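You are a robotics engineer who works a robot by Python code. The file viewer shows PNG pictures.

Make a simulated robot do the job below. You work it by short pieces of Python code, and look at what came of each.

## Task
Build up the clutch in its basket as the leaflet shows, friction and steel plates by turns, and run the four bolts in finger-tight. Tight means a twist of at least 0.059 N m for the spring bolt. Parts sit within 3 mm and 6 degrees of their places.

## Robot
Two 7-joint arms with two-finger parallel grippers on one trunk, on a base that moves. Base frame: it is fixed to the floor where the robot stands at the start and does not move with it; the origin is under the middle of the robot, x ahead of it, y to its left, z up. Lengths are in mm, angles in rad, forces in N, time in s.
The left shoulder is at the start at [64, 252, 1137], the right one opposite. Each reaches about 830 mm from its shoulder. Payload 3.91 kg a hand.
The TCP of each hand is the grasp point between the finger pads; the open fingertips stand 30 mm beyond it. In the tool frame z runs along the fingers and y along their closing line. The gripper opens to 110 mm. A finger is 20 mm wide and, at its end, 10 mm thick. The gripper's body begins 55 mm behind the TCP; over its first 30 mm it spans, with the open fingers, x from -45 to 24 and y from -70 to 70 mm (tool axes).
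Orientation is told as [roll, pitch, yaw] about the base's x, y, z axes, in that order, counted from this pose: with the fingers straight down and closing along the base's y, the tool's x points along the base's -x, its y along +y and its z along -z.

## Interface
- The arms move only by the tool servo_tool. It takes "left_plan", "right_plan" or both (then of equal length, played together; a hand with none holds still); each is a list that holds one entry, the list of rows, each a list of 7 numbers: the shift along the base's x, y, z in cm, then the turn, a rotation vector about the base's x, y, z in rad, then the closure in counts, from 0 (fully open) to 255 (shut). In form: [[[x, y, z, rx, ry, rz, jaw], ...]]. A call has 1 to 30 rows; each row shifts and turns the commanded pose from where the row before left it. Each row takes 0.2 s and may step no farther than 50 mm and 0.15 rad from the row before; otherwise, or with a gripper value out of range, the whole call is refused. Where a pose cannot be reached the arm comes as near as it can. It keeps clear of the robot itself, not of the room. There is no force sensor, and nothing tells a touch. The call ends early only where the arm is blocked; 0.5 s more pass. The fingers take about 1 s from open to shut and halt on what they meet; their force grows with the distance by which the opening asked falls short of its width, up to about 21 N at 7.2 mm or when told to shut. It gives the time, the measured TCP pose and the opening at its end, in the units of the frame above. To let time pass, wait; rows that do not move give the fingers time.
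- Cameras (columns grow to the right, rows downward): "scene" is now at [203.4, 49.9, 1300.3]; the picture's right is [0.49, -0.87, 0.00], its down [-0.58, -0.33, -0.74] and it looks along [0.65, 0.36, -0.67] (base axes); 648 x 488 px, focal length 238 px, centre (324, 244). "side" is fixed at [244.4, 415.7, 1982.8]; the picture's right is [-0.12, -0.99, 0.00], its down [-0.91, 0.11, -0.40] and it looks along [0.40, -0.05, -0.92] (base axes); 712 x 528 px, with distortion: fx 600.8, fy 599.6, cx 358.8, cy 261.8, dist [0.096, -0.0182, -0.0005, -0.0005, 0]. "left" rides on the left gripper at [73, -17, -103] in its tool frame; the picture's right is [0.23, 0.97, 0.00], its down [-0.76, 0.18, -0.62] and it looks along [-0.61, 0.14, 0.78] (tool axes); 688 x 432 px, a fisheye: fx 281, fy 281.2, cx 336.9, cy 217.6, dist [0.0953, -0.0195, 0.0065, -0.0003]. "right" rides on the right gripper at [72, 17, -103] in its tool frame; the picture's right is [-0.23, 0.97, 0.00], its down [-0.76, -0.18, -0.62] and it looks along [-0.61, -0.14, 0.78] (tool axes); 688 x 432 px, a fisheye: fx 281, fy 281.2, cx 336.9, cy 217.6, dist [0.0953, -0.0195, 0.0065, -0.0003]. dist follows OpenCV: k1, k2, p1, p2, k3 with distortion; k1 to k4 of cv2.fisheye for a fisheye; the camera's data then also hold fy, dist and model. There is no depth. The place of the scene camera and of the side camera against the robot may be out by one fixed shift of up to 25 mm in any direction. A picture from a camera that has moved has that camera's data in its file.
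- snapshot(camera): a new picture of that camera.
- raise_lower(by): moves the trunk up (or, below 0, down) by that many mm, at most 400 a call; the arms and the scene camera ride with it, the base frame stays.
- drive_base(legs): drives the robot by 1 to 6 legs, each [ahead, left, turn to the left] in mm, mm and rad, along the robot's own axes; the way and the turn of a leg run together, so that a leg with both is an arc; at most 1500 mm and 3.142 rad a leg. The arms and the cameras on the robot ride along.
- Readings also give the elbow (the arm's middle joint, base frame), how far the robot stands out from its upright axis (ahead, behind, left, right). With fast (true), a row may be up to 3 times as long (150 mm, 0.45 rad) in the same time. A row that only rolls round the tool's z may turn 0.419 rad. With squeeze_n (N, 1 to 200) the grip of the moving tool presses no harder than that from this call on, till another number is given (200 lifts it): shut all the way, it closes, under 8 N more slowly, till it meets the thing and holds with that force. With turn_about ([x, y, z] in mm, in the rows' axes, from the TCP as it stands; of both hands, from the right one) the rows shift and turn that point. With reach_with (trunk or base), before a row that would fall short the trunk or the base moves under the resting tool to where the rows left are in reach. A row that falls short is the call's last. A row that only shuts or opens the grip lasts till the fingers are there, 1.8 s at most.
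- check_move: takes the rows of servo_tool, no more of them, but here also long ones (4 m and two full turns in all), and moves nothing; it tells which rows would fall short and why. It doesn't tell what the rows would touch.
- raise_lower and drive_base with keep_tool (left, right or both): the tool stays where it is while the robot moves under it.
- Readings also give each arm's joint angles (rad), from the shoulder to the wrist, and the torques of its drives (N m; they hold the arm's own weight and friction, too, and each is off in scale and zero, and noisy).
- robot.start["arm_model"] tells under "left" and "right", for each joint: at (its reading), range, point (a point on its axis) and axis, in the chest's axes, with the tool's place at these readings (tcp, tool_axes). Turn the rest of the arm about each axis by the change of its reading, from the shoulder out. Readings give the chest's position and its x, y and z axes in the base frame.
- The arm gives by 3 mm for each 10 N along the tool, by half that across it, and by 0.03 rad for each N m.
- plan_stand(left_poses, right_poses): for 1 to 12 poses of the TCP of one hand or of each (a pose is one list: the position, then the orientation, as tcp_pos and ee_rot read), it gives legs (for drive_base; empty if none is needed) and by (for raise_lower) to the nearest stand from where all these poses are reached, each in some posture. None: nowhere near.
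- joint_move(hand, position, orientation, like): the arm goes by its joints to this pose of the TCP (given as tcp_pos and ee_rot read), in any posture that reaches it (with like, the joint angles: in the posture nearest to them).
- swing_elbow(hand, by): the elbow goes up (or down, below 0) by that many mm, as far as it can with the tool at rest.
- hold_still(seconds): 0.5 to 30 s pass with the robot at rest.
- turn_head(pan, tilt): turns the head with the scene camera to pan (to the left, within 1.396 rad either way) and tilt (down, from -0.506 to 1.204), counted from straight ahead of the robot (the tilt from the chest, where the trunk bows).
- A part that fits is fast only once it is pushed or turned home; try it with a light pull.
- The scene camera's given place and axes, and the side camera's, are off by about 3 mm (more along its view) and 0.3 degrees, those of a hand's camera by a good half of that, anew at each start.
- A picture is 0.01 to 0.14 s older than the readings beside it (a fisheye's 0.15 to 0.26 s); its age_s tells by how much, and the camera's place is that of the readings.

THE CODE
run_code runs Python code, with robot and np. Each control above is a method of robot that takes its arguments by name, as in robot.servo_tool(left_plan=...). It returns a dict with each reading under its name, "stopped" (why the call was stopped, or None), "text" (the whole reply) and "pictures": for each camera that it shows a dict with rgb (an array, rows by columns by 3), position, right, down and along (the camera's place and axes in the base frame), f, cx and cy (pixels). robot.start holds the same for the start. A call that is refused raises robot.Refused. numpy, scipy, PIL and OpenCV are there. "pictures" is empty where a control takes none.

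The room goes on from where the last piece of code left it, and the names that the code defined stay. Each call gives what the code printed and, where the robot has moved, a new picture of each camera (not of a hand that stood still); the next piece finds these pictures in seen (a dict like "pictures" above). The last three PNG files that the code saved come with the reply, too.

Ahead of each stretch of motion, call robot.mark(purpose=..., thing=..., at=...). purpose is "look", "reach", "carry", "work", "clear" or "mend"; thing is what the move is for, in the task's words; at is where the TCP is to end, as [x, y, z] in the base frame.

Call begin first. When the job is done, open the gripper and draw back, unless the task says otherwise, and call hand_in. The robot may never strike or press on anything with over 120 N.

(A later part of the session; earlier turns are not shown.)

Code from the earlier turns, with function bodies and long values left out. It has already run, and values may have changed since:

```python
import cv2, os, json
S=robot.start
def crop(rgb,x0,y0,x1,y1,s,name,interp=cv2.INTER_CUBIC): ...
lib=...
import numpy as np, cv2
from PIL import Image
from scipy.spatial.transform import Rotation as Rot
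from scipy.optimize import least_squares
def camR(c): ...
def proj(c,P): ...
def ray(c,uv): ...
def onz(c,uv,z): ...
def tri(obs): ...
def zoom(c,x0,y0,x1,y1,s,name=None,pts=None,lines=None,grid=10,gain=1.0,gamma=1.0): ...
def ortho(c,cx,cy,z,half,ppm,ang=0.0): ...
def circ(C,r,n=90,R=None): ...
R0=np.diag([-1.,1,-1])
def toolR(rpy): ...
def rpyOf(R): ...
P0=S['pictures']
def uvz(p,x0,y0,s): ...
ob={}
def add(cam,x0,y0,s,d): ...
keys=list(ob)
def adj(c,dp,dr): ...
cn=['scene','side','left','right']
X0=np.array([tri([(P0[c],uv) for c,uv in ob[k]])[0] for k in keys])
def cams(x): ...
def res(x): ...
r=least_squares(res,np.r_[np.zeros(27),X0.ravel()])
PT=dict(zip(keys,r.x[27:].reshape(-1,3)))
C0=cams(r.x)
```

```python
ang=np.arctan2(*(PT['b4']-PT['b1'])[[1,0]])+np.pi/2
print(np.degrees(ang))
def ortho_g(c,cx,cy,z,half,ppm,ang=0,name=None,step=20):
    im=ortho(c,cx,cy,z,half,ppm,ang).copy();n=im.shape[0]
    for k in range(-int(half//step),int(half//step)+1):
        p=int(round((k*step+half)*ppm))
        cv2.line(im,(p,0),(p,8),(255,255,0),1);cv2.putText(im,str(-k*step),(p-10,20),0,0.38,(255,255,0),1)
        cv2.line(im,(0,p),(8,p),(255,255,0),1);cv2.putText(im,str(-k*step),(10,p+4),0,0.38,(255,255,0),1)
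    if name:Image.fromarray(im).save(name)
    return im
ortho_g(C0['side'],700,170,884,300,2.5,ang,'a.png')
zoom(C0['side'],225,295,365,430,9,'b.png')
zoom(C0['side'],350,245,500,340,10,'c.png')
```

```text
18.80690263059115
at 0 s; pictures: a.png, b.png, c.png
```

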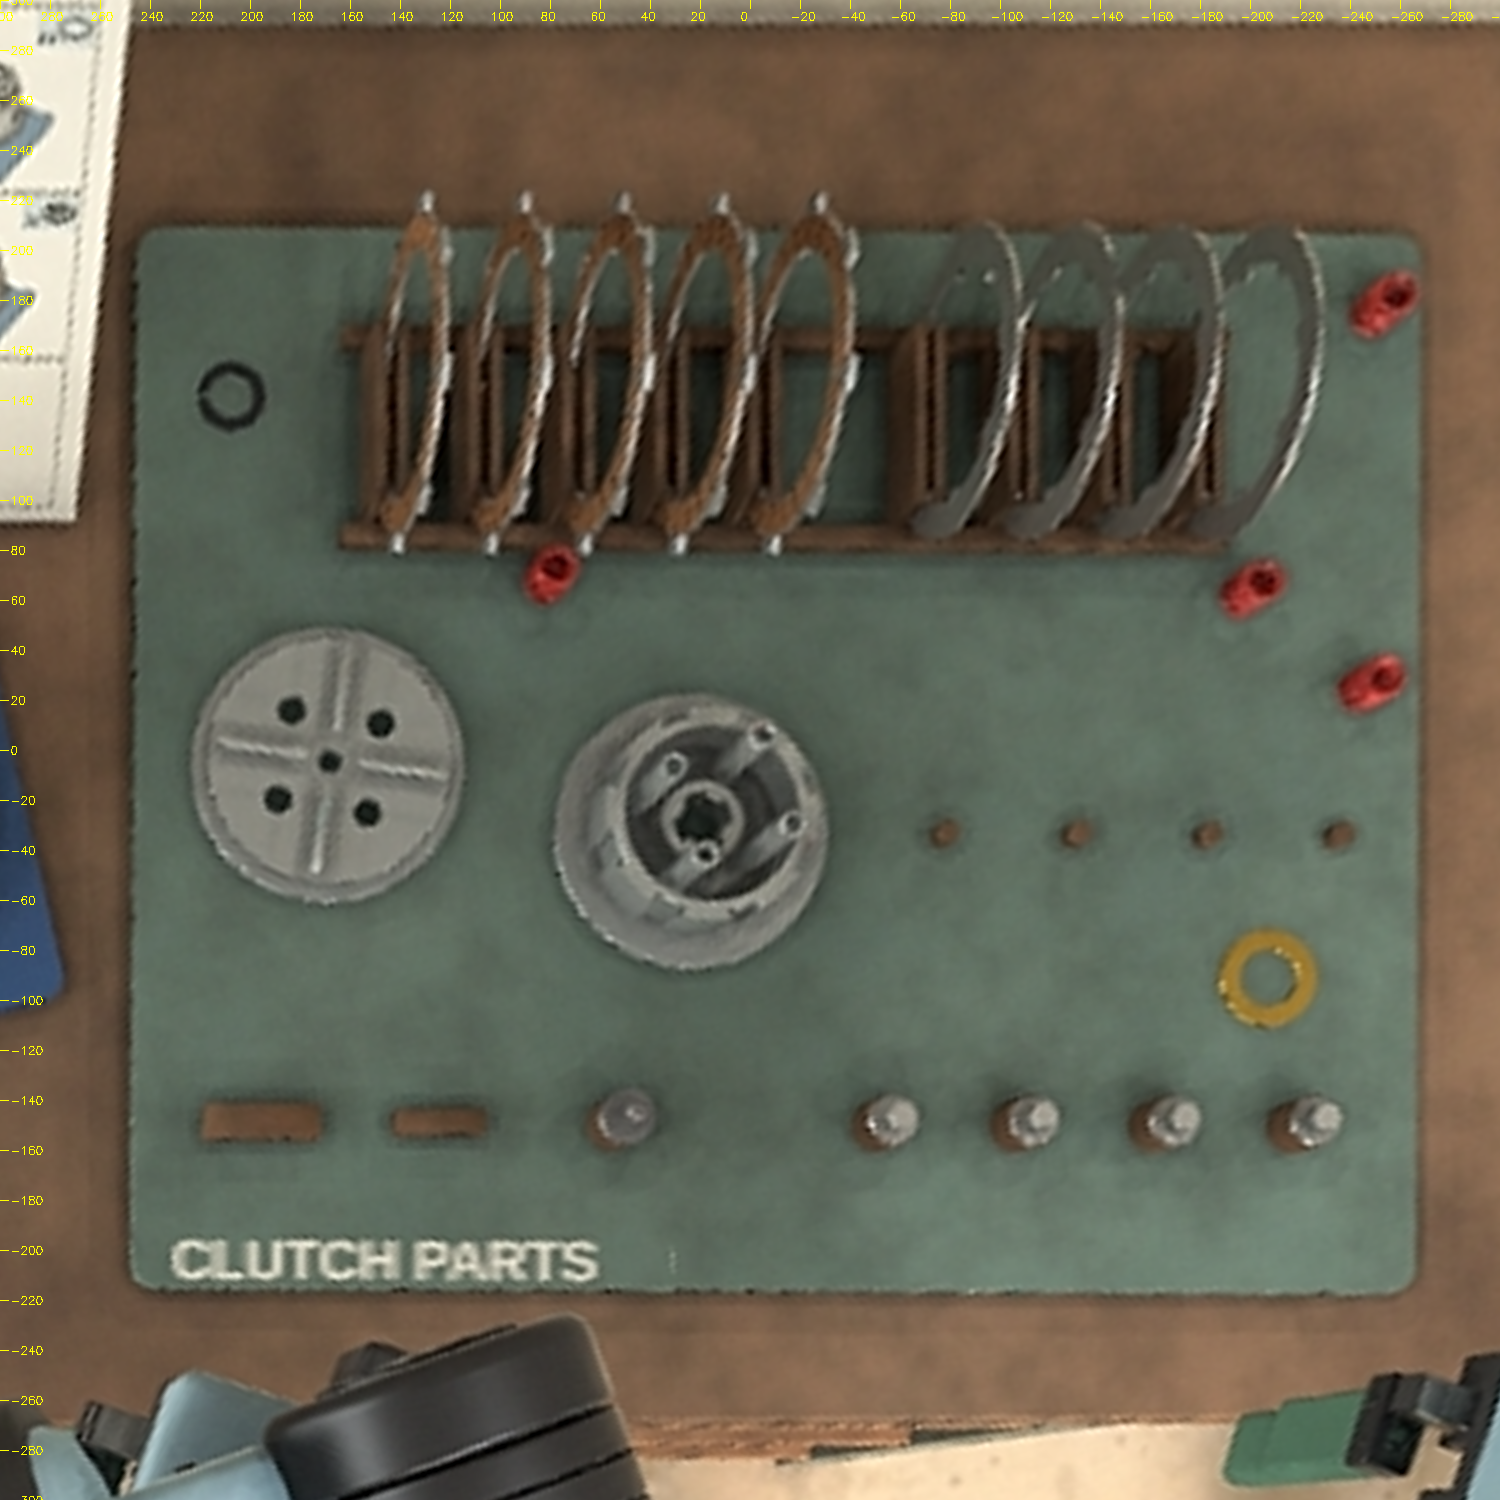

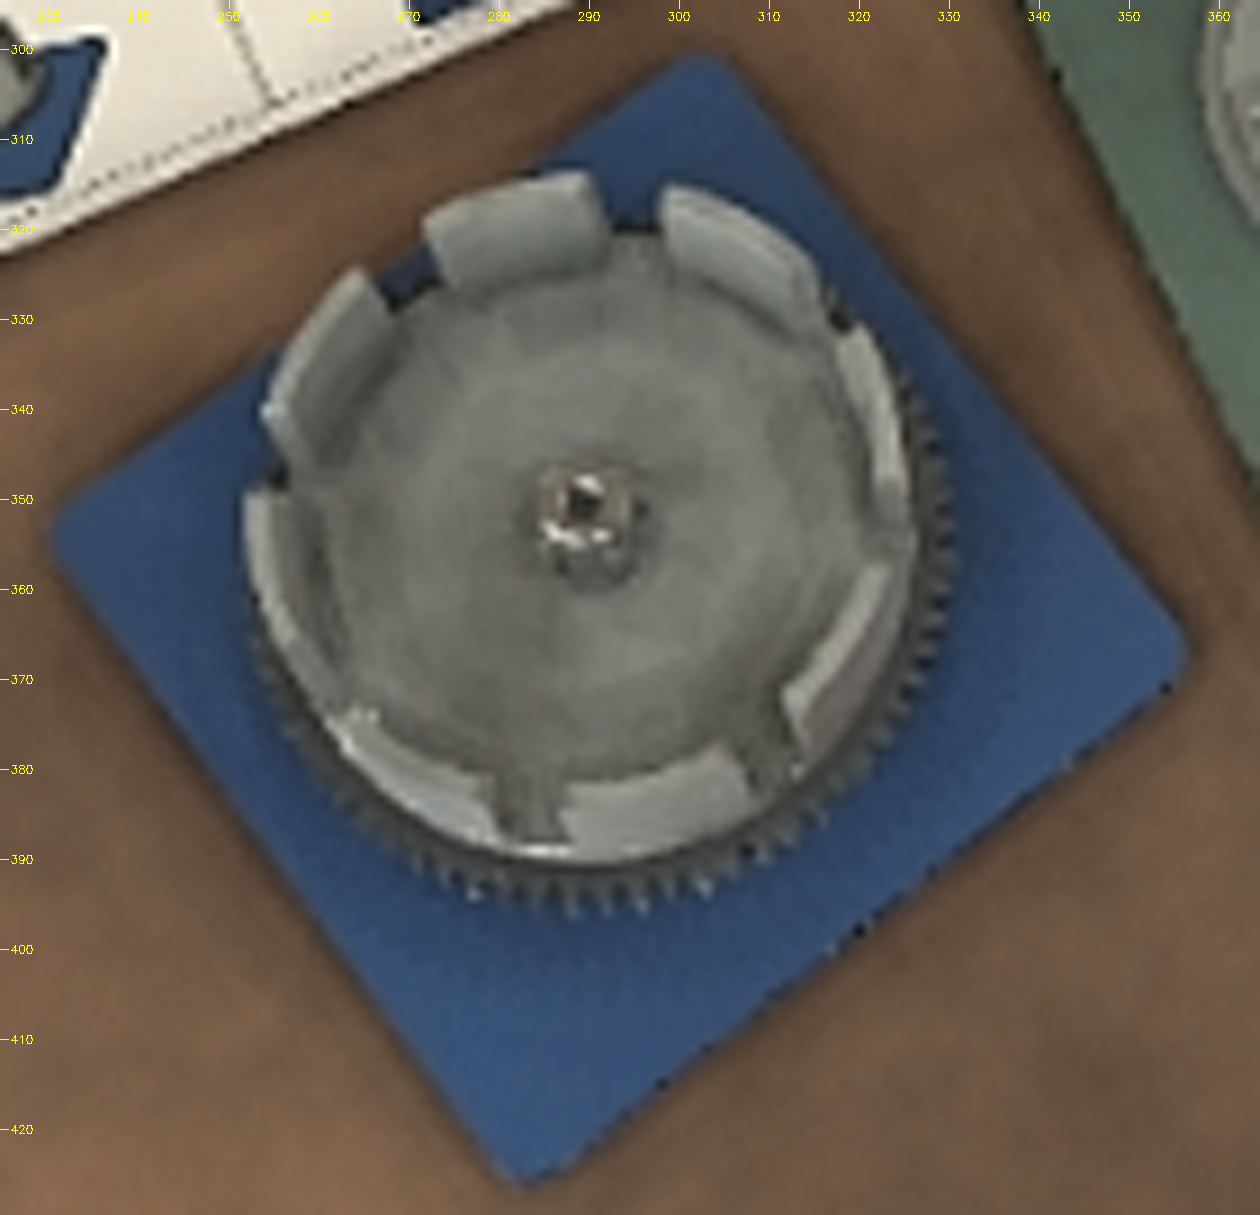

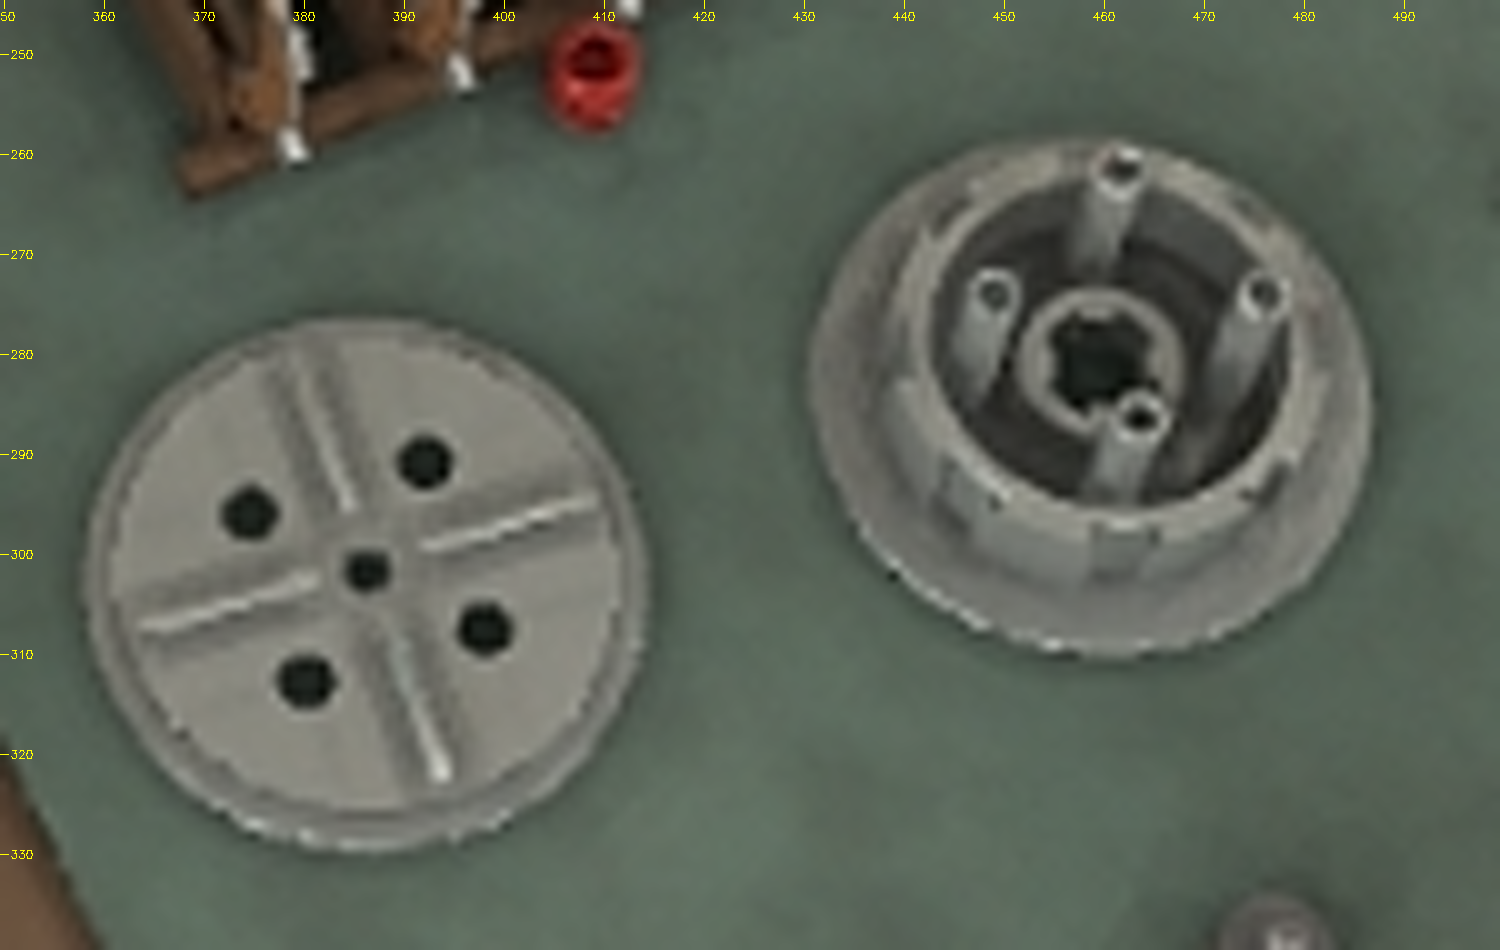

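```python
A=np.radians(18.8)
RB=Rot.from_euler('z',A).as_matrix()
def B2W(p): return np.asarray(p,float)@RB.T
def W2B(p): return np.asarray(p,float)@RB
for k in keys: print(k,W2B(PT[k]))
import inspect
print([m for m in dir(robot) if not m.startswith('_')])
def pose(pb,yaw=0,pitch=0,roll=0): return list(map(float,B2W(pb)))+[roll,pitch,A+yaw]
tests={'basket':[682,311,990],'washer':[626,-271,914],'ring':[858,143,914],'spr4':[882,-312,920]}
for k,p in tests.items():
    for h in('left','right'):
        try:
            r=robot.plan_stand(**{h+'_poses':[pose(p)]});print(k,h,r['text'] if isinstance(r,dict) else r)
        except Exception as e:print(k,h,e)
for h in('left','right'):
  for ks in (['basket','washer'],['basket','ring'],['basket','washer','ring'],list(tests)):
    r=robot.plan_stand(**{h+'_poses':[pose(tests[k]) for k in ks]});print(ks,h,r['text'] if isinstance(r,dict) else r)
```

```text
pp [709.46 105.93 895.01]
hNR [688.71  90.98 895.24]
hNL [694.09 126.2  895.55]
hFL [729.72 120.8  894.18]
hFR [724.05  85.29 894.81]
push [565.72  -7.17 919.5 ]
b1 [ 566.56 -113.39  910.16]
b2 [ 566.16 -168.62  909.99]
b3 [ 565.97 -224.12  910.03]
b4 [ 566.58 -280.66  908.13]
wash [ 625.91 -271.07  885.23]
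ring [857.82 143.2  886.05]
p1 [ 681.84 -139.6   891.34]
p2 [ 682.52 -192.54  889.4 ]
p3 [ 682.54 -245.29  888.92]
p4 [ 682.61 -298.23  887.99]
shaft [682.   310.88 955.12]
['Refused', 'start']
basket left legs: [[75.0, 0.0, 0.0]]
by: 0.0
basket right legs: [[75.0, 300.0, 0.0], [0.0, 0.0, 0.524]]
by: 0.0
washer left legs: [[150.0, -150.0, 0.0]]
by: 0.0
washer right legs: [[150.0, 0.0, 0.0]]
by: 0.0
ring left legs: [[150.0, 75.0, 0.0], [0.0, 0.0, -0.262]]
by: 0.0
ring right legs: [[75.0, 225.0, 0.0], [0.0, 0.0, 1.047]]
by: 0.0
spr4 left legs: [[225.0, -150.0, 0.0], [0.0, 0.0, -0.524]]
by: -100.0
spr4 right legs: [[225.0, -150.0, 0.0], [0.0, 0.0, 1.047]]
by: 0.0
['basket', 'washer'] left legs: [[150.0, -75.0, 0.0]]
by: 0.0
['basket', 'ring'] left legs: [[150.0, 75.0, 0.0], [0.0, 0.0, -0.262]]
by: 0.0
['basket', 'washer', 'ring'] left legs: [[150.0, 0.0, 0.0], [0.0, 0.0, -0.262]]
by: -100.0
['basket', 'washer', 'ring', 'spr4'] left legs: [[225.0, -150.0, 0.0], [0.0, 0.0, -0.524]]
by: 0.0
['basket', 'washer'] right legs: [[75.0, 300.0, 0.0], [0.0, 0.0, 0.524]]
by: 0.0
['basket', 'ring'] right legs: [[75.0, 225.0, 0.0], [0.0, 0.0, 1.047]]
by: 0.0
['basket', 'washer', 'ring'] right legs: [[75.0, 225.0, 0.0], [0.0, 0.0, 1.047]]
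by: 0.0
['basket', 'washer', 'ring', 'spr4'] right legs: [[150.0, 0.0, 0.0], [0.0, 0.0, 1.571]]
by: 0.0
at 0 s; pictures: scene, side
```

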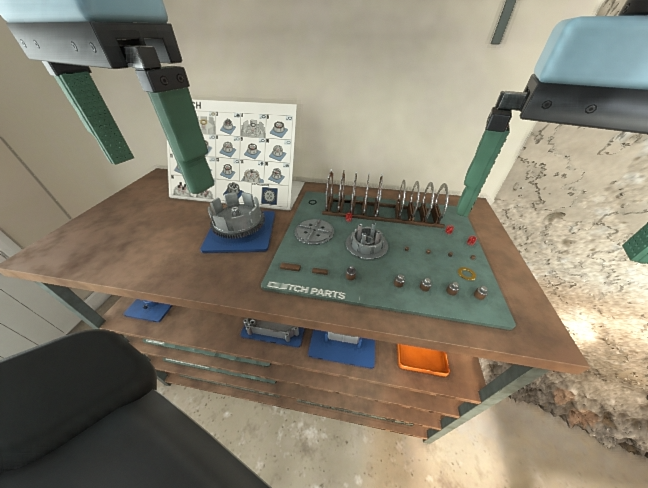

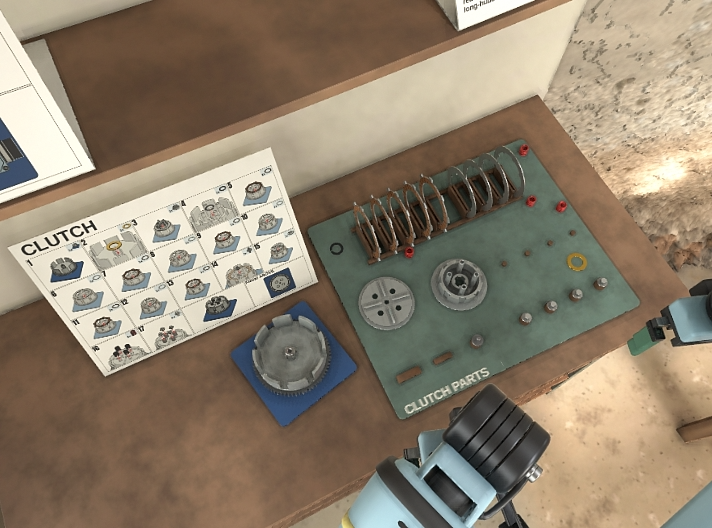

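```python
zoom(P0['scene'],195,180,280,260,14,'a.png')
zoom(P0['scene'],290,205,395,285,13,'b.png')
zoom(P0['side'],345,135,545,275,7,'c.png')
for uv in[(100,183),(300,105),(500,25)]:
    for z in(1350,1400,1450): print(uv,z,W2B(onz(C0['side'],uv,z)))
for a,b in[((271,147),(297,104)),((318,283),(290,209)),((105,376),(169,197))]:
    P,e=tri([(C0['side'],np.array(a)),(C0['scene'],np.array(b))]);print('leaflet',W2B(P),e)
```

```text
(100, 183) 1350 [ 853.24  436.3  1350.  ]
(100, 183) 1400 [ 815.1  427.1 1400. ]
(100, 183) 1450 [ 776.97  417.9  1450.  ]
(300, 105) 1350 [ 857.52  174.26 1350.  ]
(300, 105) 1400 [ 819.05  185.84 1400.  ]
(300, 105) 1450 [ 780.57  197.41 1450.  ]
(500, 25) 1350 [ 859.17 -123.4  1350.  ]
(500, 25) 1400 [ 820.56  -88.23 1400.  ]
(500, 25) 1450 [ 781.96  -53.06 1450.  ]
leaflet [ 959.55  203.52 1142.86] [ 0.11 -0.13 -0.28  0.11]
leaflet [806.45 205.67 883.87] [ 0.27 -0.44 -0.74  0.36]
leaflet [809.48 628.14 879.67] [ 0.01 -0.06 -0.09  0.06]
at 0 s; pictures: a.png, b.png, c.png
```

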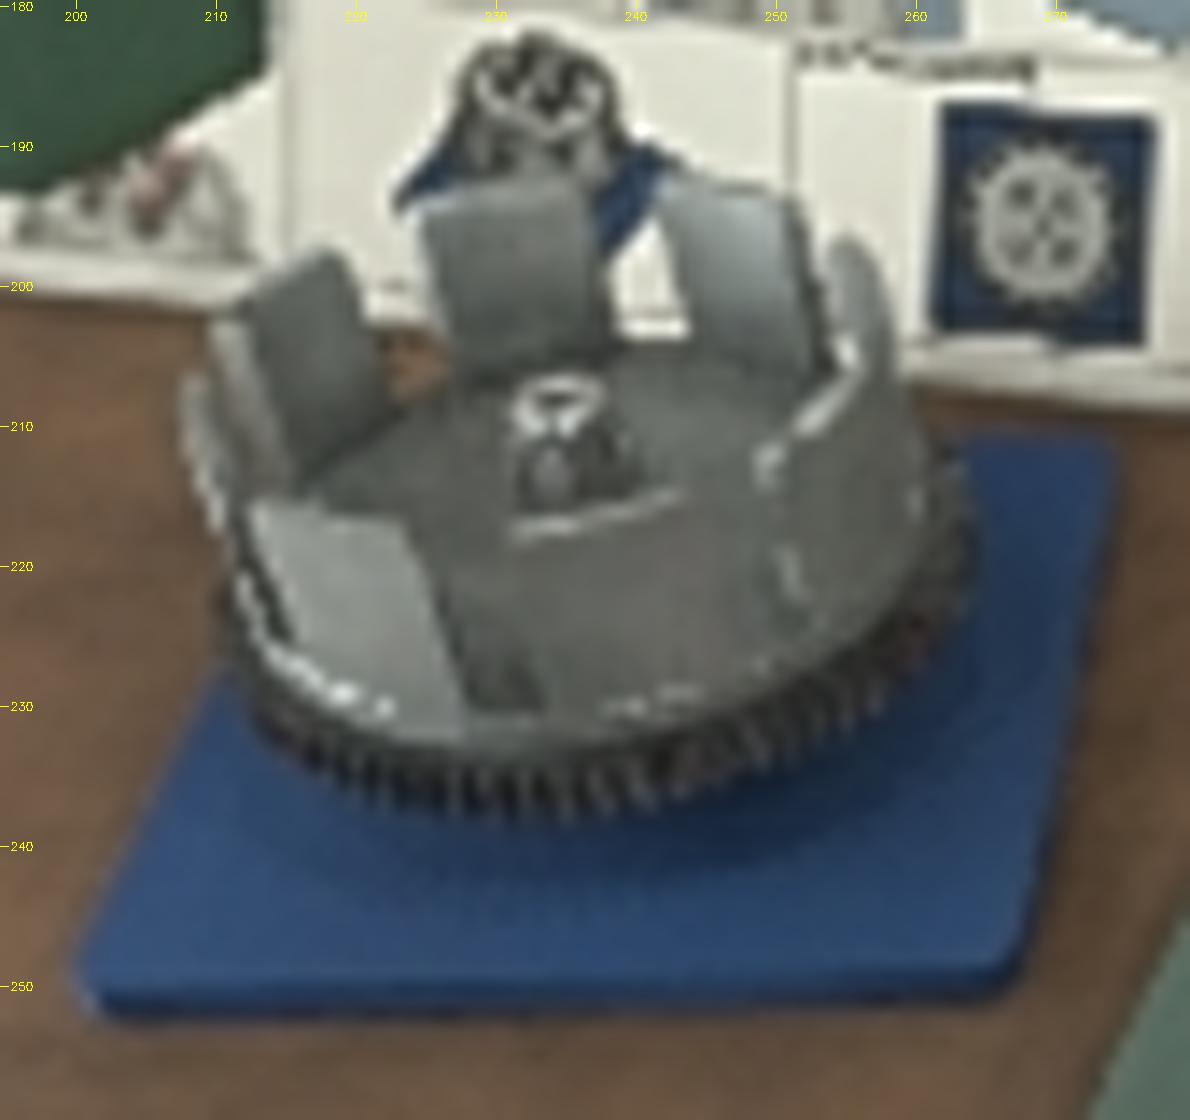

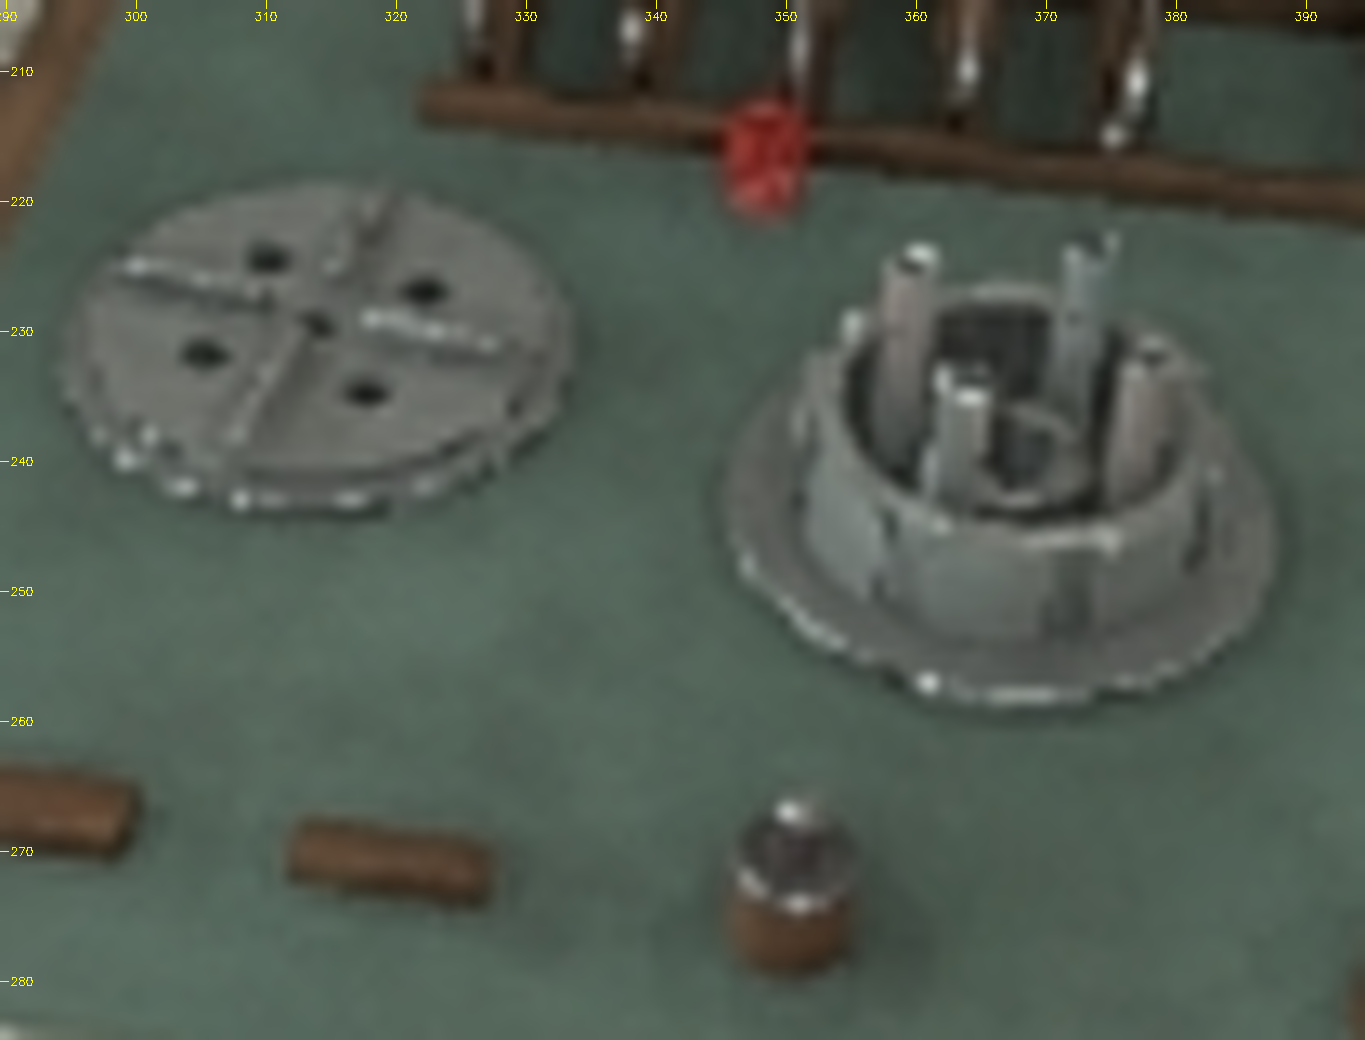

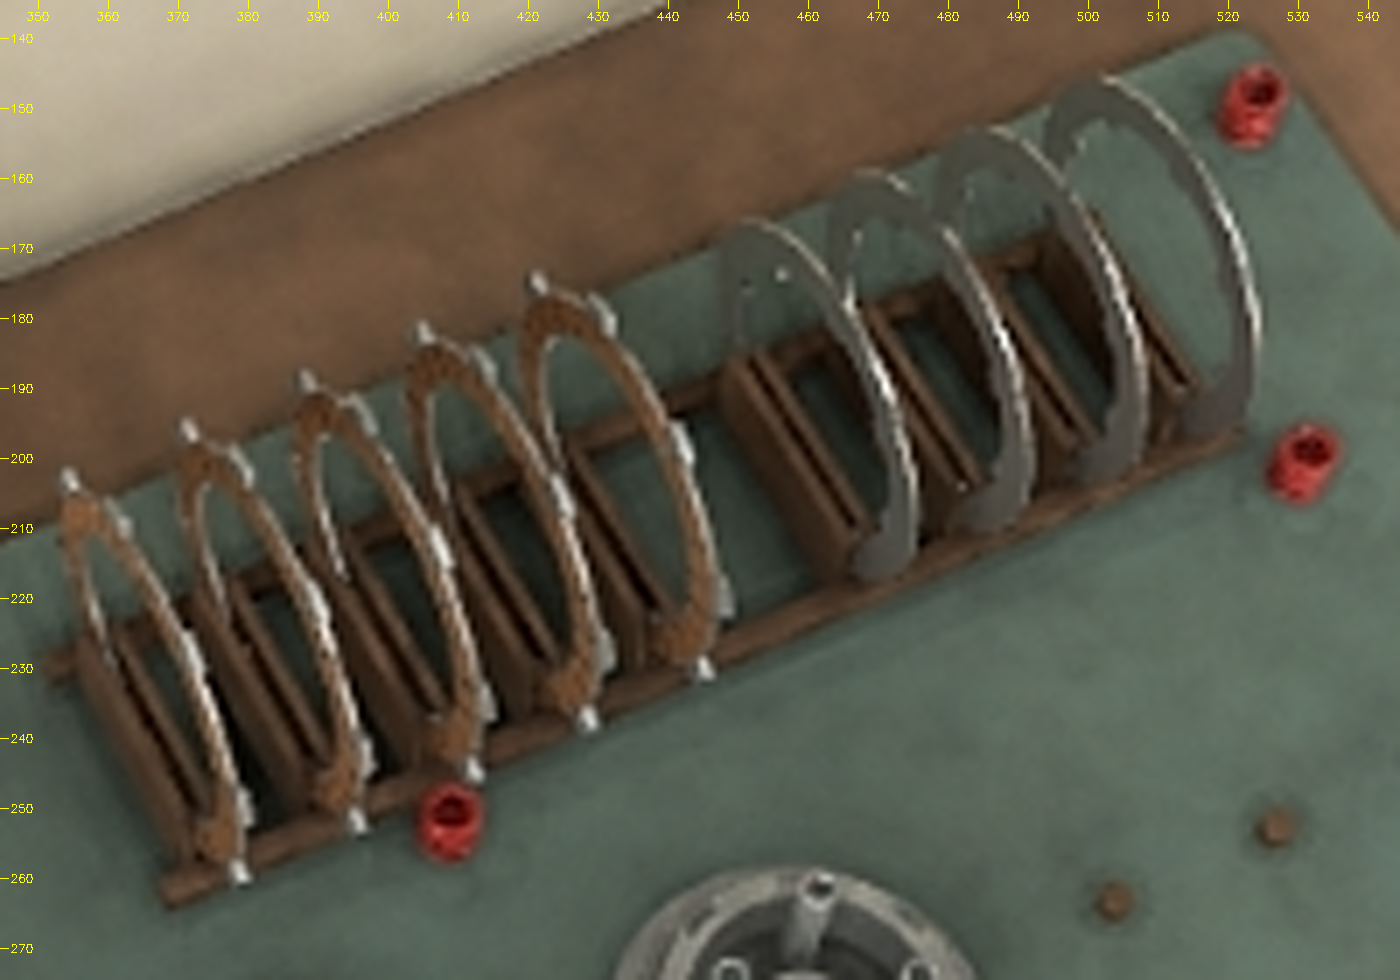

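```python
def T2(side,scene,nm):
    P,e=tri([(C0['side'],side),(C0['scene'],scene)]);print(nm,W2B(P),e);return P
sd=lambda p:uvz(p,350,245,10); sc=lambda p:uvz(p,290,205,13)
posts=[T2(sd(a),sc(b),'post') for a,b in[((995,293),(914,257)),((1121,168),(1089,247)),((1265,293),(1151,352)),((1140,418),(966,383))]]
print(W2B(np.mean(posts,0)))
T2(sd((1101,361)),sc((1019,452)),'boss')
T2(sd((1115,340)),sc((1020,410)),'drum')
T2(sd((1090,398)),sc((1002,515)),'flange')
sd=lambda p:uvz(p,225,295,9); sc=lambda p:uvz(p,195,180,14)
T2(sd((586,175)),sc((578,178)),'rim');T2(sd((425,220)),sc((416,205)),'rim');T2(sd((668,188)),sc((660,178)),'rim');T2(sd((357,268)),sc((325,250)),'rim')
T2(sd((607,265)),sc((617,350)),'floor');T2(sd((445,300)),sc((450,380)),'floor')
T2(sd((1190,652)),sc((1018,972)),'stand');T2(sd((525,1188)),sc((80,985)),'stand')
sd=lambda p:uvz(p,345,135,7); sc=lambda p:uvz(p,190,150,5)
for a,b in[((192,655),(706,100)),((440,552),(830,118)),((682,440),(957,132))]:T2(sd(a),sc(b),'toptab')
for a,b in[((452,808),(794,320)),((1312,447),(1303,385))]:T2(sd(a),sc(b),'spring')
T2(sd((165,890)),sc((663,312)),'rail')
kin=r'''
def fk(h,q,pts=False):
    m=AM[h];R=np.eye(3);t=np.zeros(3);ps=[];ax=[]
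    for i in range(7):
        p=R@np.array(m['point'][i])+t;a=R@np.array(m['axis'][i]);a=a/np.linalg.norm(a);ps.append(p);ax.append(a)
        Ri=Rot.from_rotvec(a*(q[i]-m['at'][i])).as_matrix();R=Ri@R;t=Ri@(t-p)+p
    P=R@np.array(m['tcp'])+t;Rt=R@np.array(m['tool_axes']).T
    return (P,Rt,np.array(ps),np.array(ax)) if pts else (P,Rt)
def ik(h,P,R,q0,chest,w=0.02,it=80):
    cp,cR=chest;Pc=cR.T@(np.asarray(P)-cp);Rc=cR.T@R
    lo,hi=np.array(AM[h]['range']).T;q=np.clip(np.array(q0,float),lo+.03,hi-.03)
    for _ in range(it):
        p,r,ps,ax=fk(h,q,True);e=np.r_[(Pc-p)/300,Rot.from_matrix(Rc@r.T).as_rotvec()]
        J=np.vstack([np.cross(ax,p-ps).T/300,ax.T])
        Ji=J.T@np.linalg.inv(J@J.T+1e-3*np.eye(6))
        u=(q-(lo+hi)/2)/((hi-lo)/2)
        dq=Ji@e+(np.eye(7)-np.linalg.pinv(J)@J)@(-w*u**5*5)
        dq*=min(1,0.4/max(1e-9,np.abs(dq).max()));q=np.clip(q+dq,lo+.03,hi-.03)
        if np.linalg.norm(e)<1e-4 and np.abs(dq).max()<2e-3:break
    p,r,ps,ax=fk(h,q,True)
    return q,np.linalg.norm(Pc-p),np.linalg.norm(Rot.from_matrix(Rc@r.T).as_rotvec()),cR@ps[3]+cp
'''
AM=S['arm_model'];exec(kin)
chest0=(np.array(S['chest position']),np.array(S['chest axes']).T)
for h in('left','right'):
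    p,r=fk(h,S[h+'_joint angles']);print(chest0[1]@p+chest0[0])
```

```text
post [693.53 -16.08 940.52] [-0.04  0.05  0.08 -0.03]
post [706.1  -50.07 938.62] [-0.23  0.22  0.4  -0.14]
post [671.56 -61.09 941.13] [-0.03  0.03  0.05 -0.02]
post [660.52 -28.48 937.96] [-0.13  0.14  0.23 -0.09]
[682.93 -38.93 939.56]
boss [684.24 -40.38 902.29] [ 0.16 -0.17 -0.28  0.1 ]
drum [683.07 -40.16 914.55] [-0.08  0.08  0.14 -0.05]
flange [682.68 -39.42 887.02] [ 0.06 -0.07 -0.11  0.04]
rim [723.76 293.43 993.88] [-2.64  5.44  8.02 -4.36]
rim [730.16 325.95 984.99] [-3.04  6.74  9.91 -5.56]
rim [715.38 278.58 996.62] [-2.03  4.08  5.98 -3.22]
rim [728.39 342.34 977.11] [-3.28  7.65 11.16 -6.38]
floor [718.44 294.73 958.21] [-2.2   4.71  6.87 -3.8 ]
floor [726.78 328.3  947.62] [-2.82  6.49  9.48 -5.4 ]
stand [621.96 210.02 883.23] [ 0.04 -0.09 -0.11  0.06]
stand [582.74 373.03 887.33] [ 0.11 -0.45 -0.53  0.37]
toptab [ 808.68   86.22 1019.99] [ 1.49 -1.7  -3.12  1.22]
toptab [ 807.52   16.08 1018.06] [ 1.   -0.98 -1.89  0.66]
toptab [ 808.82  -54.33 1017.45] [ 0.2  -0.17 -0.35  0.11]
spring [782.01  19.17 908.3 ] [-0.07  0.08  0.15 -0.06]
spring [ 778.05 -260.13  903.51] [-0.13  0.07  0.18 -0.04]
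rail [801.16  99.39 891.07] [-0.08  0.11  0.19 -0.08]
[ 312.32  298.31 1231.55]
[ 432.24  -25.97 1206.7 ]
at 0 s; pictures: none, as the robot has not moved
```

```python
def chk(h,P,rv=(0,0,0)):
    d=(np.array(P)-np.array(S[h+'_tcp_pos']))/10
    r=robot.check_move(**{h+'_plan':[[list(map(float,d))+list(map(float,rv))+[0]]]})
    return r['text']
for P in ([545,514,990],[600,514,990],[640,252,914],[680,252,914],[720,252,914],[800,252,914]):
    print(P,chk('left',P));print('  ik',ik('left',P,R0,S['left_joint angles'],chest0))
```

```text
[545, 514, 990] every row is in reach
  ik (array([-0.59,  2.1 ,  0.89,  1.28, -1.26,  1.43, -2.97]), np.float64(0.011732636598755753), np.float64(0.037306512949919865), array([ 238.4 ,  526.  , 1213.89]))
[600, 514, 990] left hand would fall short: row 1 (row 1: joint 7 at its end (1 is at the shoulder); short by 30.0 mm and 0.0 rad; another posture of the arm reaches the last pose; with reach_with the robot looks for a place from which the rows are in reach)
  ik (array([-0.81,  2.27,  1.12,  0.94, -1.29,  1.5 , -2.97]), np.float64(0.06395425924255695), np.float64(0.15666556063678613), array([ 292.49,  489.13, 1192.2 ]))
[640, 252, 914] left hand would fall short: row 1 (row 1: joint 2 at its end (1 is at the shoulder); short by 20.0 mm and 0.0 rad; another posture of the arm reaches the last pose; with reach_with the robot looks for a place from which the rows are in reach)
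  ik (array([-0.96,  2.54,  1.17,  1.12, -1.31,  1.33, -2.58]), np.float64(55.16868542271732), np.float64(0.10314384328757352), array([ 352.28,  418.15, 1167.02]))
[680, 252, 914] left hand would fall short: row 1 (row 1: joint 2 at its end (1 is at the shoulder); short by 69.0 mm and 0.0 rad; another posture of the arm reaches the last pose; with reach_with the robot looks for a place from which the rows are in reach)
  ik (array([-1.03,  2.54,  1.24,  0.88, -1.32,  1.39, -2.7 ]), np.float64(119.7136168781696), np.float64(0.2048953671343647), array([ 353.91,  417.52, 1149.96]))
[720, 252, 914] left hand would fall short: row 1 (row 1: joint 2 at its end (1 is at the shoulder); short by 115.0 mm and 0.0 rad; the last pose is in reach with the trunk moved by -100.0 mm; with reach_with the robot looks for a place from which the rows are in reach)
  ik (array([-1.03,  2.54,  1.25,  0.83, -1.33,  1.4 , -2.72]), np.float64(148.7292542562806), np.float64(0.2304598321669019), array([ 354.05,  417.44, 1147.41]))
[800, 252, 914] left hand would fall short: row 1 (row 1: joint 2 at its end (1 is at the shoulder); short by 205.0 mm and 0.0 rad; no clear posture reaches the last pose from here; it does with the base 200.0 mm ahead and 0.0 to the left; with reach_with the robot looks for a place from which the rows are in reach)
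  ik (array([-1.12,  2.54,  1.17,  0.06, -1.07,  1.63, -2.97]), np.float64(385.7203097355061), np.float64(0.7269355718680445), array([ 353.32,  418.14, 1119.95]))
at 0 s; pictures: scene, side
```

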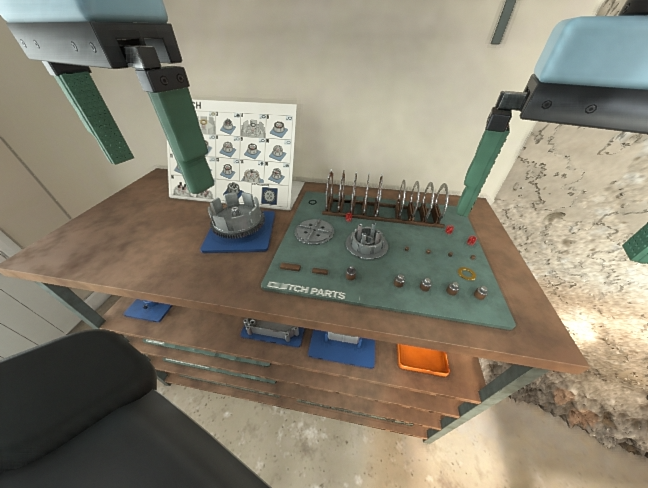

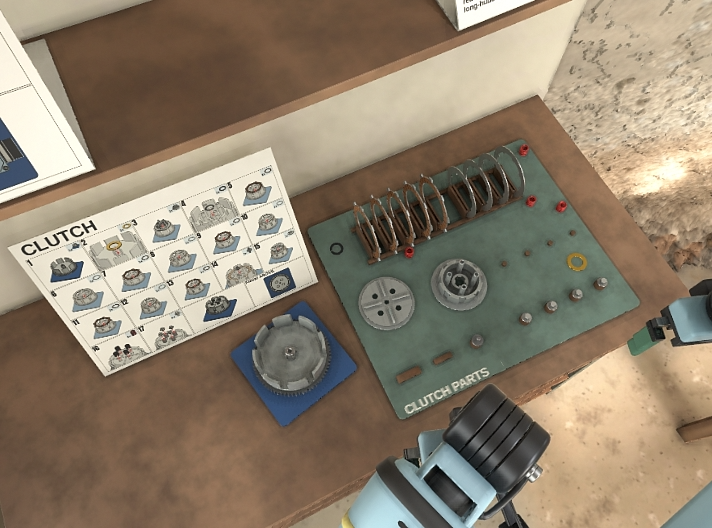

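```python
for z in(0,300,600):
    print(z,[tuple(onz(C0['left'],(u,1),z)[:2].round()) for u in range(180,420,30)].__repr__().replace('np.float64',''))
for uv in[(0,270),(300,322),(589,367),(488,198),(160,168)]:print(uv,W2B(onz(C0['scene'],uv,878)))
zoom(P0['scene'],0,250,648,488,2.4,'a.png',grid=50)
rng=np.random.default_rng(0)
def chest_at(xb,yb,head,dz=0,dx=0):
    p=B2W([xb,yb,0]);Rz=Rot.from_euler('z',A+head).as_matrix()
    return (p+Rz@(chest0[0]+[1.6+dx,-.9,dz]),Rz@chest0[1])
def RY(yaw,pitch=0): return toolR([0,pitch,A+yaw])
qn=np.array([1.9,0.6,-1.2,1.2,-0.5,1.5,0.])
ch=chest_at(150,0,-0.35)
for k,p in dict(basket=[682,311,990],basketH=[682,311,1080],washer=[626,-271,914],ring=[858,143,914],hub=[683,-39,925]).items():
    for yaw in(0,):
        for q0 in(qn,qn*[1,1,1,1,-1,-1,1]):
            q,e,er,el=ik('left',B2W(p),RY(yaw),q0,ch);print(k,q,round(e,1),round(er,3),W2B(el))
```

```text
0 [((246.0), (-421.0)), ((238.0), (-276.0)), ((225.0), (-139.0)), ((209.0), (-10.0)), ((188.0), (116.0)), ((163.0), (238.0)), ((133.0), (359.0)), ((99.0), (480.0))]
300 [((244.0), (-263.0)), ((238.0), (-150.0)), ((228.0), (-44.0)), ((215.0), (56.0)), ((199.0), (153.0)), ((180.0), (248.0)), ((157.0), (342.0)), ((130.0), (436.0))]
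600 [((243.0), (-104.0)), ((238.0), (-24.0)), ((231.0), (51.0)), ((222.0), (122.0)), ((211.0), (191.0)), ((197.0), (258.0)), ((181.0), (325.0)), ((162.0), (392.0))]
(0, 270) [444.11 805.14 878.  ]
(300, 322) [440.96  76.69 878.  ]
(589, 367) [ 447.96 -425.83  878.  ]
(488, 198) [1005.34 -435.82  878.  ]
(160, 168) [1009.72  815.37  878.  ]
basket [ 1.8   1.54 -1.19  1.99 -1.52  1.7  -2.33] 0.0 0.0 [ 449.84  510.13 1138.51]
basket [ 1.32  1.52 -0.7   1.99  1.61 -1.73  0.81] 0.0 0.0 [ 450.8   509.58 1131.16]
basketH [ 2.04  1.46 -1.16  1.91 -1.42  1.96 -2.31] 0.0 0.0 [ 469.23  499.15 1149.18]
basketH [ 2.02  1.46 -1.13  1.91  1.72 -1.96  0.83] 0.0 0.0 [ 469.5   499.02 1148.5 ]
washer [ 2.01 -0.13 -1.65  1.04 -1.56  1.5  -1.62] 0.0 0.0 [ 579.54   33.31 1126.52]
washer [ 1.95 -0.13 -1.53  1.04  1.46 -1.57  1.51] 0.0 0.0 [ 578.65   33.98 1107.89]
ring [ 2.01  0.79 -1.63  1.18 -1.56  1.49 -2.4 ] 0.0 0.0 [ 611.55  327.21 1128.72]
ring [ 1.87  0.78 -1.37  1.18  1.43 -1.6   0.73] 0.0 0.0 [ 609.73  326.4  1099.89]
hub [ 2.04  0.59 -1.64  1.73 -1.58  1.51 -1.65] 0.0 0.0 [ 627.94  264.03 1135.21]
hub [ 1.99  0.6  -1.57  1.73  1.53 -1.55  1.49] 0.0 0.0 [ 627.57  264.53 1123.07]
at 0 s; pictures: a.png
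```

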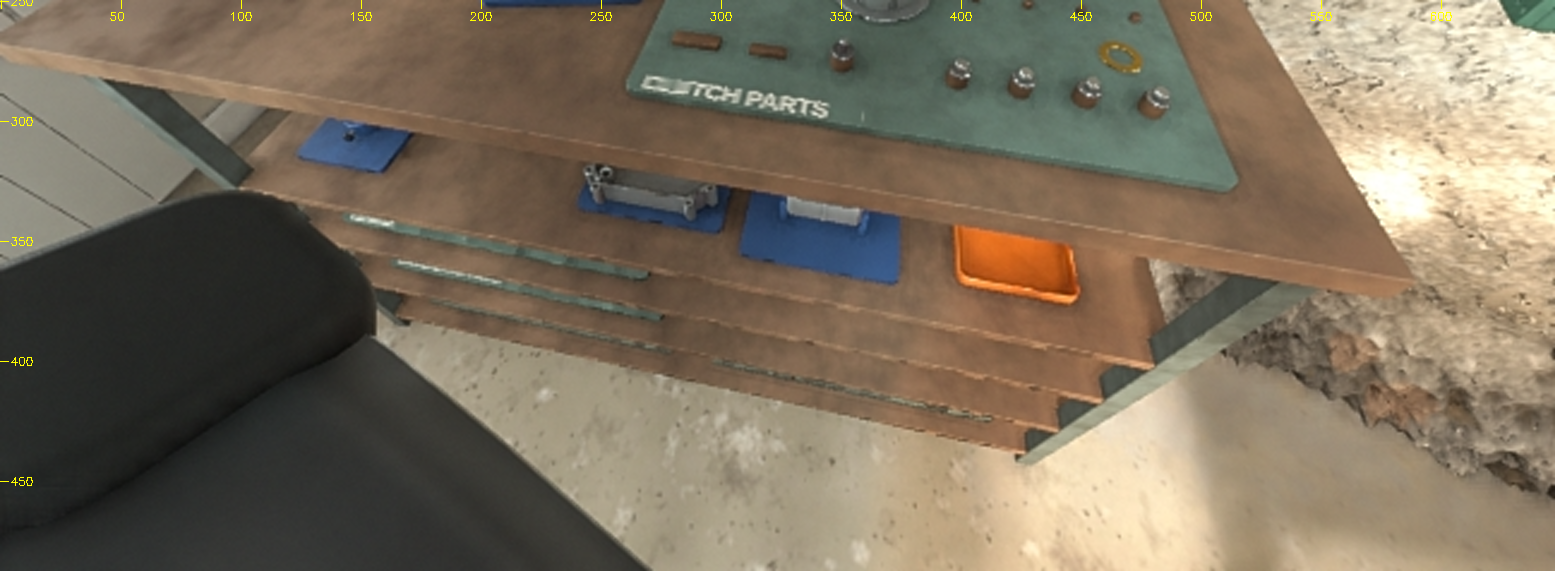

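```python
print('leg foot',W2B(onz(C0['scene'],(425,441),0)))
th=A;d=B2W([185,-70,0])[:2]-np.array([-1.6,.9])
M=np.array([[np.sin(th)/th,-(1-np.cos(th))/th],[(1-np.cos(th))/th,np.sin(th)/th]])
a,l=np.linalg.solve(M,d);print(a,l)
robot.mark(purpose='reach',thing='thrust washer',at=[float(v) for v in PT['wash']+[0,0,30]])
r=robot.drive_base(legs=[[float(a),float(l),float(th)]])
print(r['text']);ST=r
```

```text
leg foot [ 478.27 -404.58    0.  ]
196.25942486060703 -40.17396276256879
clock: 2.0
left_tcp_pos: [398.6, 375.9, 1230.7]
left_ee_rot: [0.001, 0.0, 0.328]
left_opening: 109.9
left_joint angles: [0.321, 2.152, 0.866, 2.065, -0.724, 1.787, -2.243]
left_joint torques: [7.3, 8.24, 5.39, -4.96, 0.07, 0.17, -0.05]
left_elbow: [139.0, 518.9, 1331.8]
right_tcp_pos: [615.3, 108.1, 1204.7]
right_ee_rot: [0.001, -0.001, 0.329]
right_opening: 109.9
right_joint angles: [2.382, 0.213, -1.204, 1.529, -1.222, 2.002, -1.686]
right_joint torques: [21.5, 0.11, 11.92, -2.03, 0.22, -0.09, -0.04]
right_elbow: [644.4, -168.4, 1259.4]
trunk travel left (down, up): [-400.0, 114.0]
robot x, y, heading: [199.4, -8.4, 0.333]
stands out: [481.0, 291.0, 596.0, 366.0]
chest position: [243.3, 8.3, 1145.5]
chest axes: [[0.8446, 0.2879, -0.4514], [-0.3226, 0.9465, 0.0], [0.4272, 0.1456, 0.8923]]
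head pan, tilt: [0.51, 0.731]
at 2 s; pictures: scene, right, left, side
```

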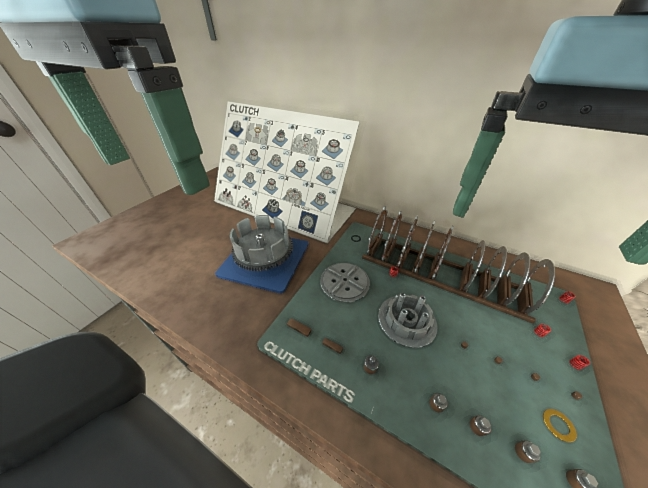

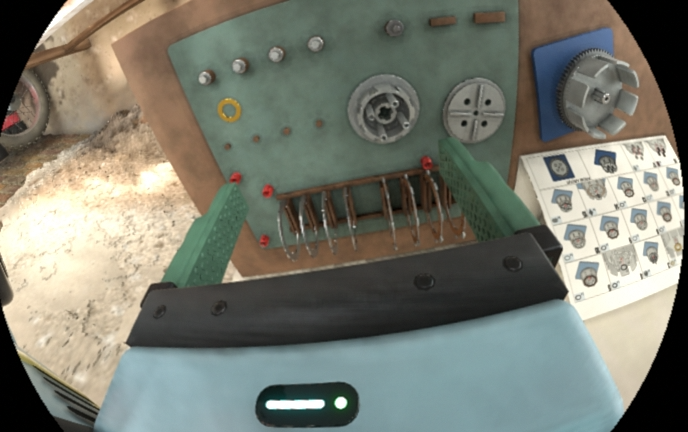

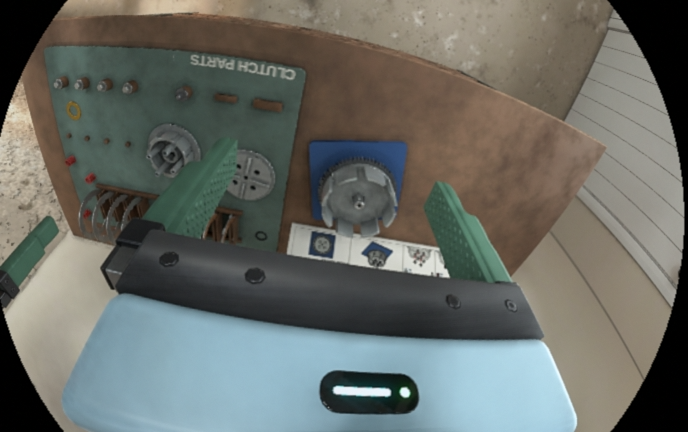

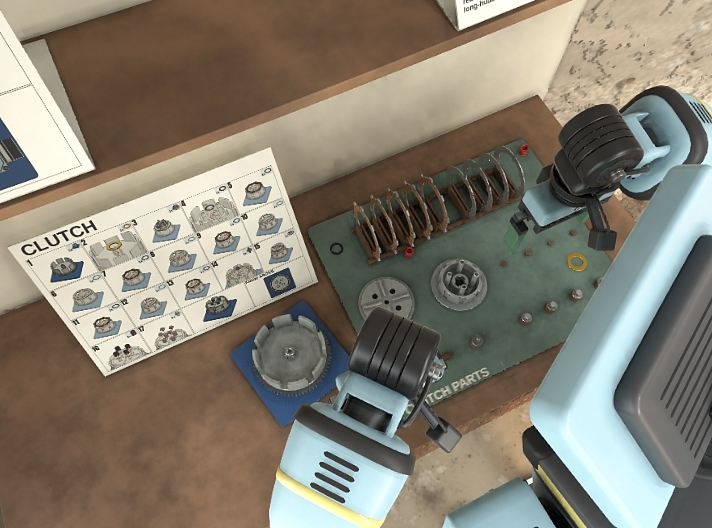

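```python
P1=dict(seen)
for k,v in P1.items(): print(k,v['position'],v['along'],v['age_s'])
for h in('left','right'):
    for rd,P in((S,P0),(ST,P1)):
        R=toolR(rd[h+'_ee_rot']);print(h,R.T@(P[h]['position']-np.array(rd[h+'_tcp_pos'])),(camR(P[h])@R).round(4).tolist())
zoom(P1['left'],300,135,415,245,10,'a.png')
zoom(P1['right'],335,60,520,155,8,'b.png')
zoom(P1['right'],525,20,655,150,9,'c.png')
```

```text
scene [ 376.   105.3 1300.2] [ 0.5   0.55 -0.67] 0.022
right [ 542.2  101.9 1309.9] [ 0.62  0.06 -0.78] 0.256
left [ 334.6  336.4 1334.1] [ 0.53  0.33 -0.78] 0.249
side [ 244.4  415.7 1982.8] [ 0.4  -0.05 -0.92] 0.025
left [  72.99  -15.77 -101.94] [[0.2293, 0.9734, 0.0013], [-0.7612, 0.1801, -0.6231], [-0.6067, 0.1418, 0.7822]]
left [  73.31  -16.67 -103.42] [[0.2293, 0.9733, 0.0023], [-0.7611, 0.1807, -0.623], [-0.6069, 0.1411, 0.7822]]
right [  73.28   17.98 -105.08] [[-0.2287, 0.9735, 0.0005], [-0.762, -0.1786, -0.6224], [-0.6059, -0.1427, 0.7827]]
right [  71.08   17.86 -105.25] [[-0.2286, 0.9736, -0.0004], [-0.7626, -0.1793, -0.6213], [-0.6051, -0.1418, 0.7836]]
at 2 s; pictures: a.png, b.png, c.png
```

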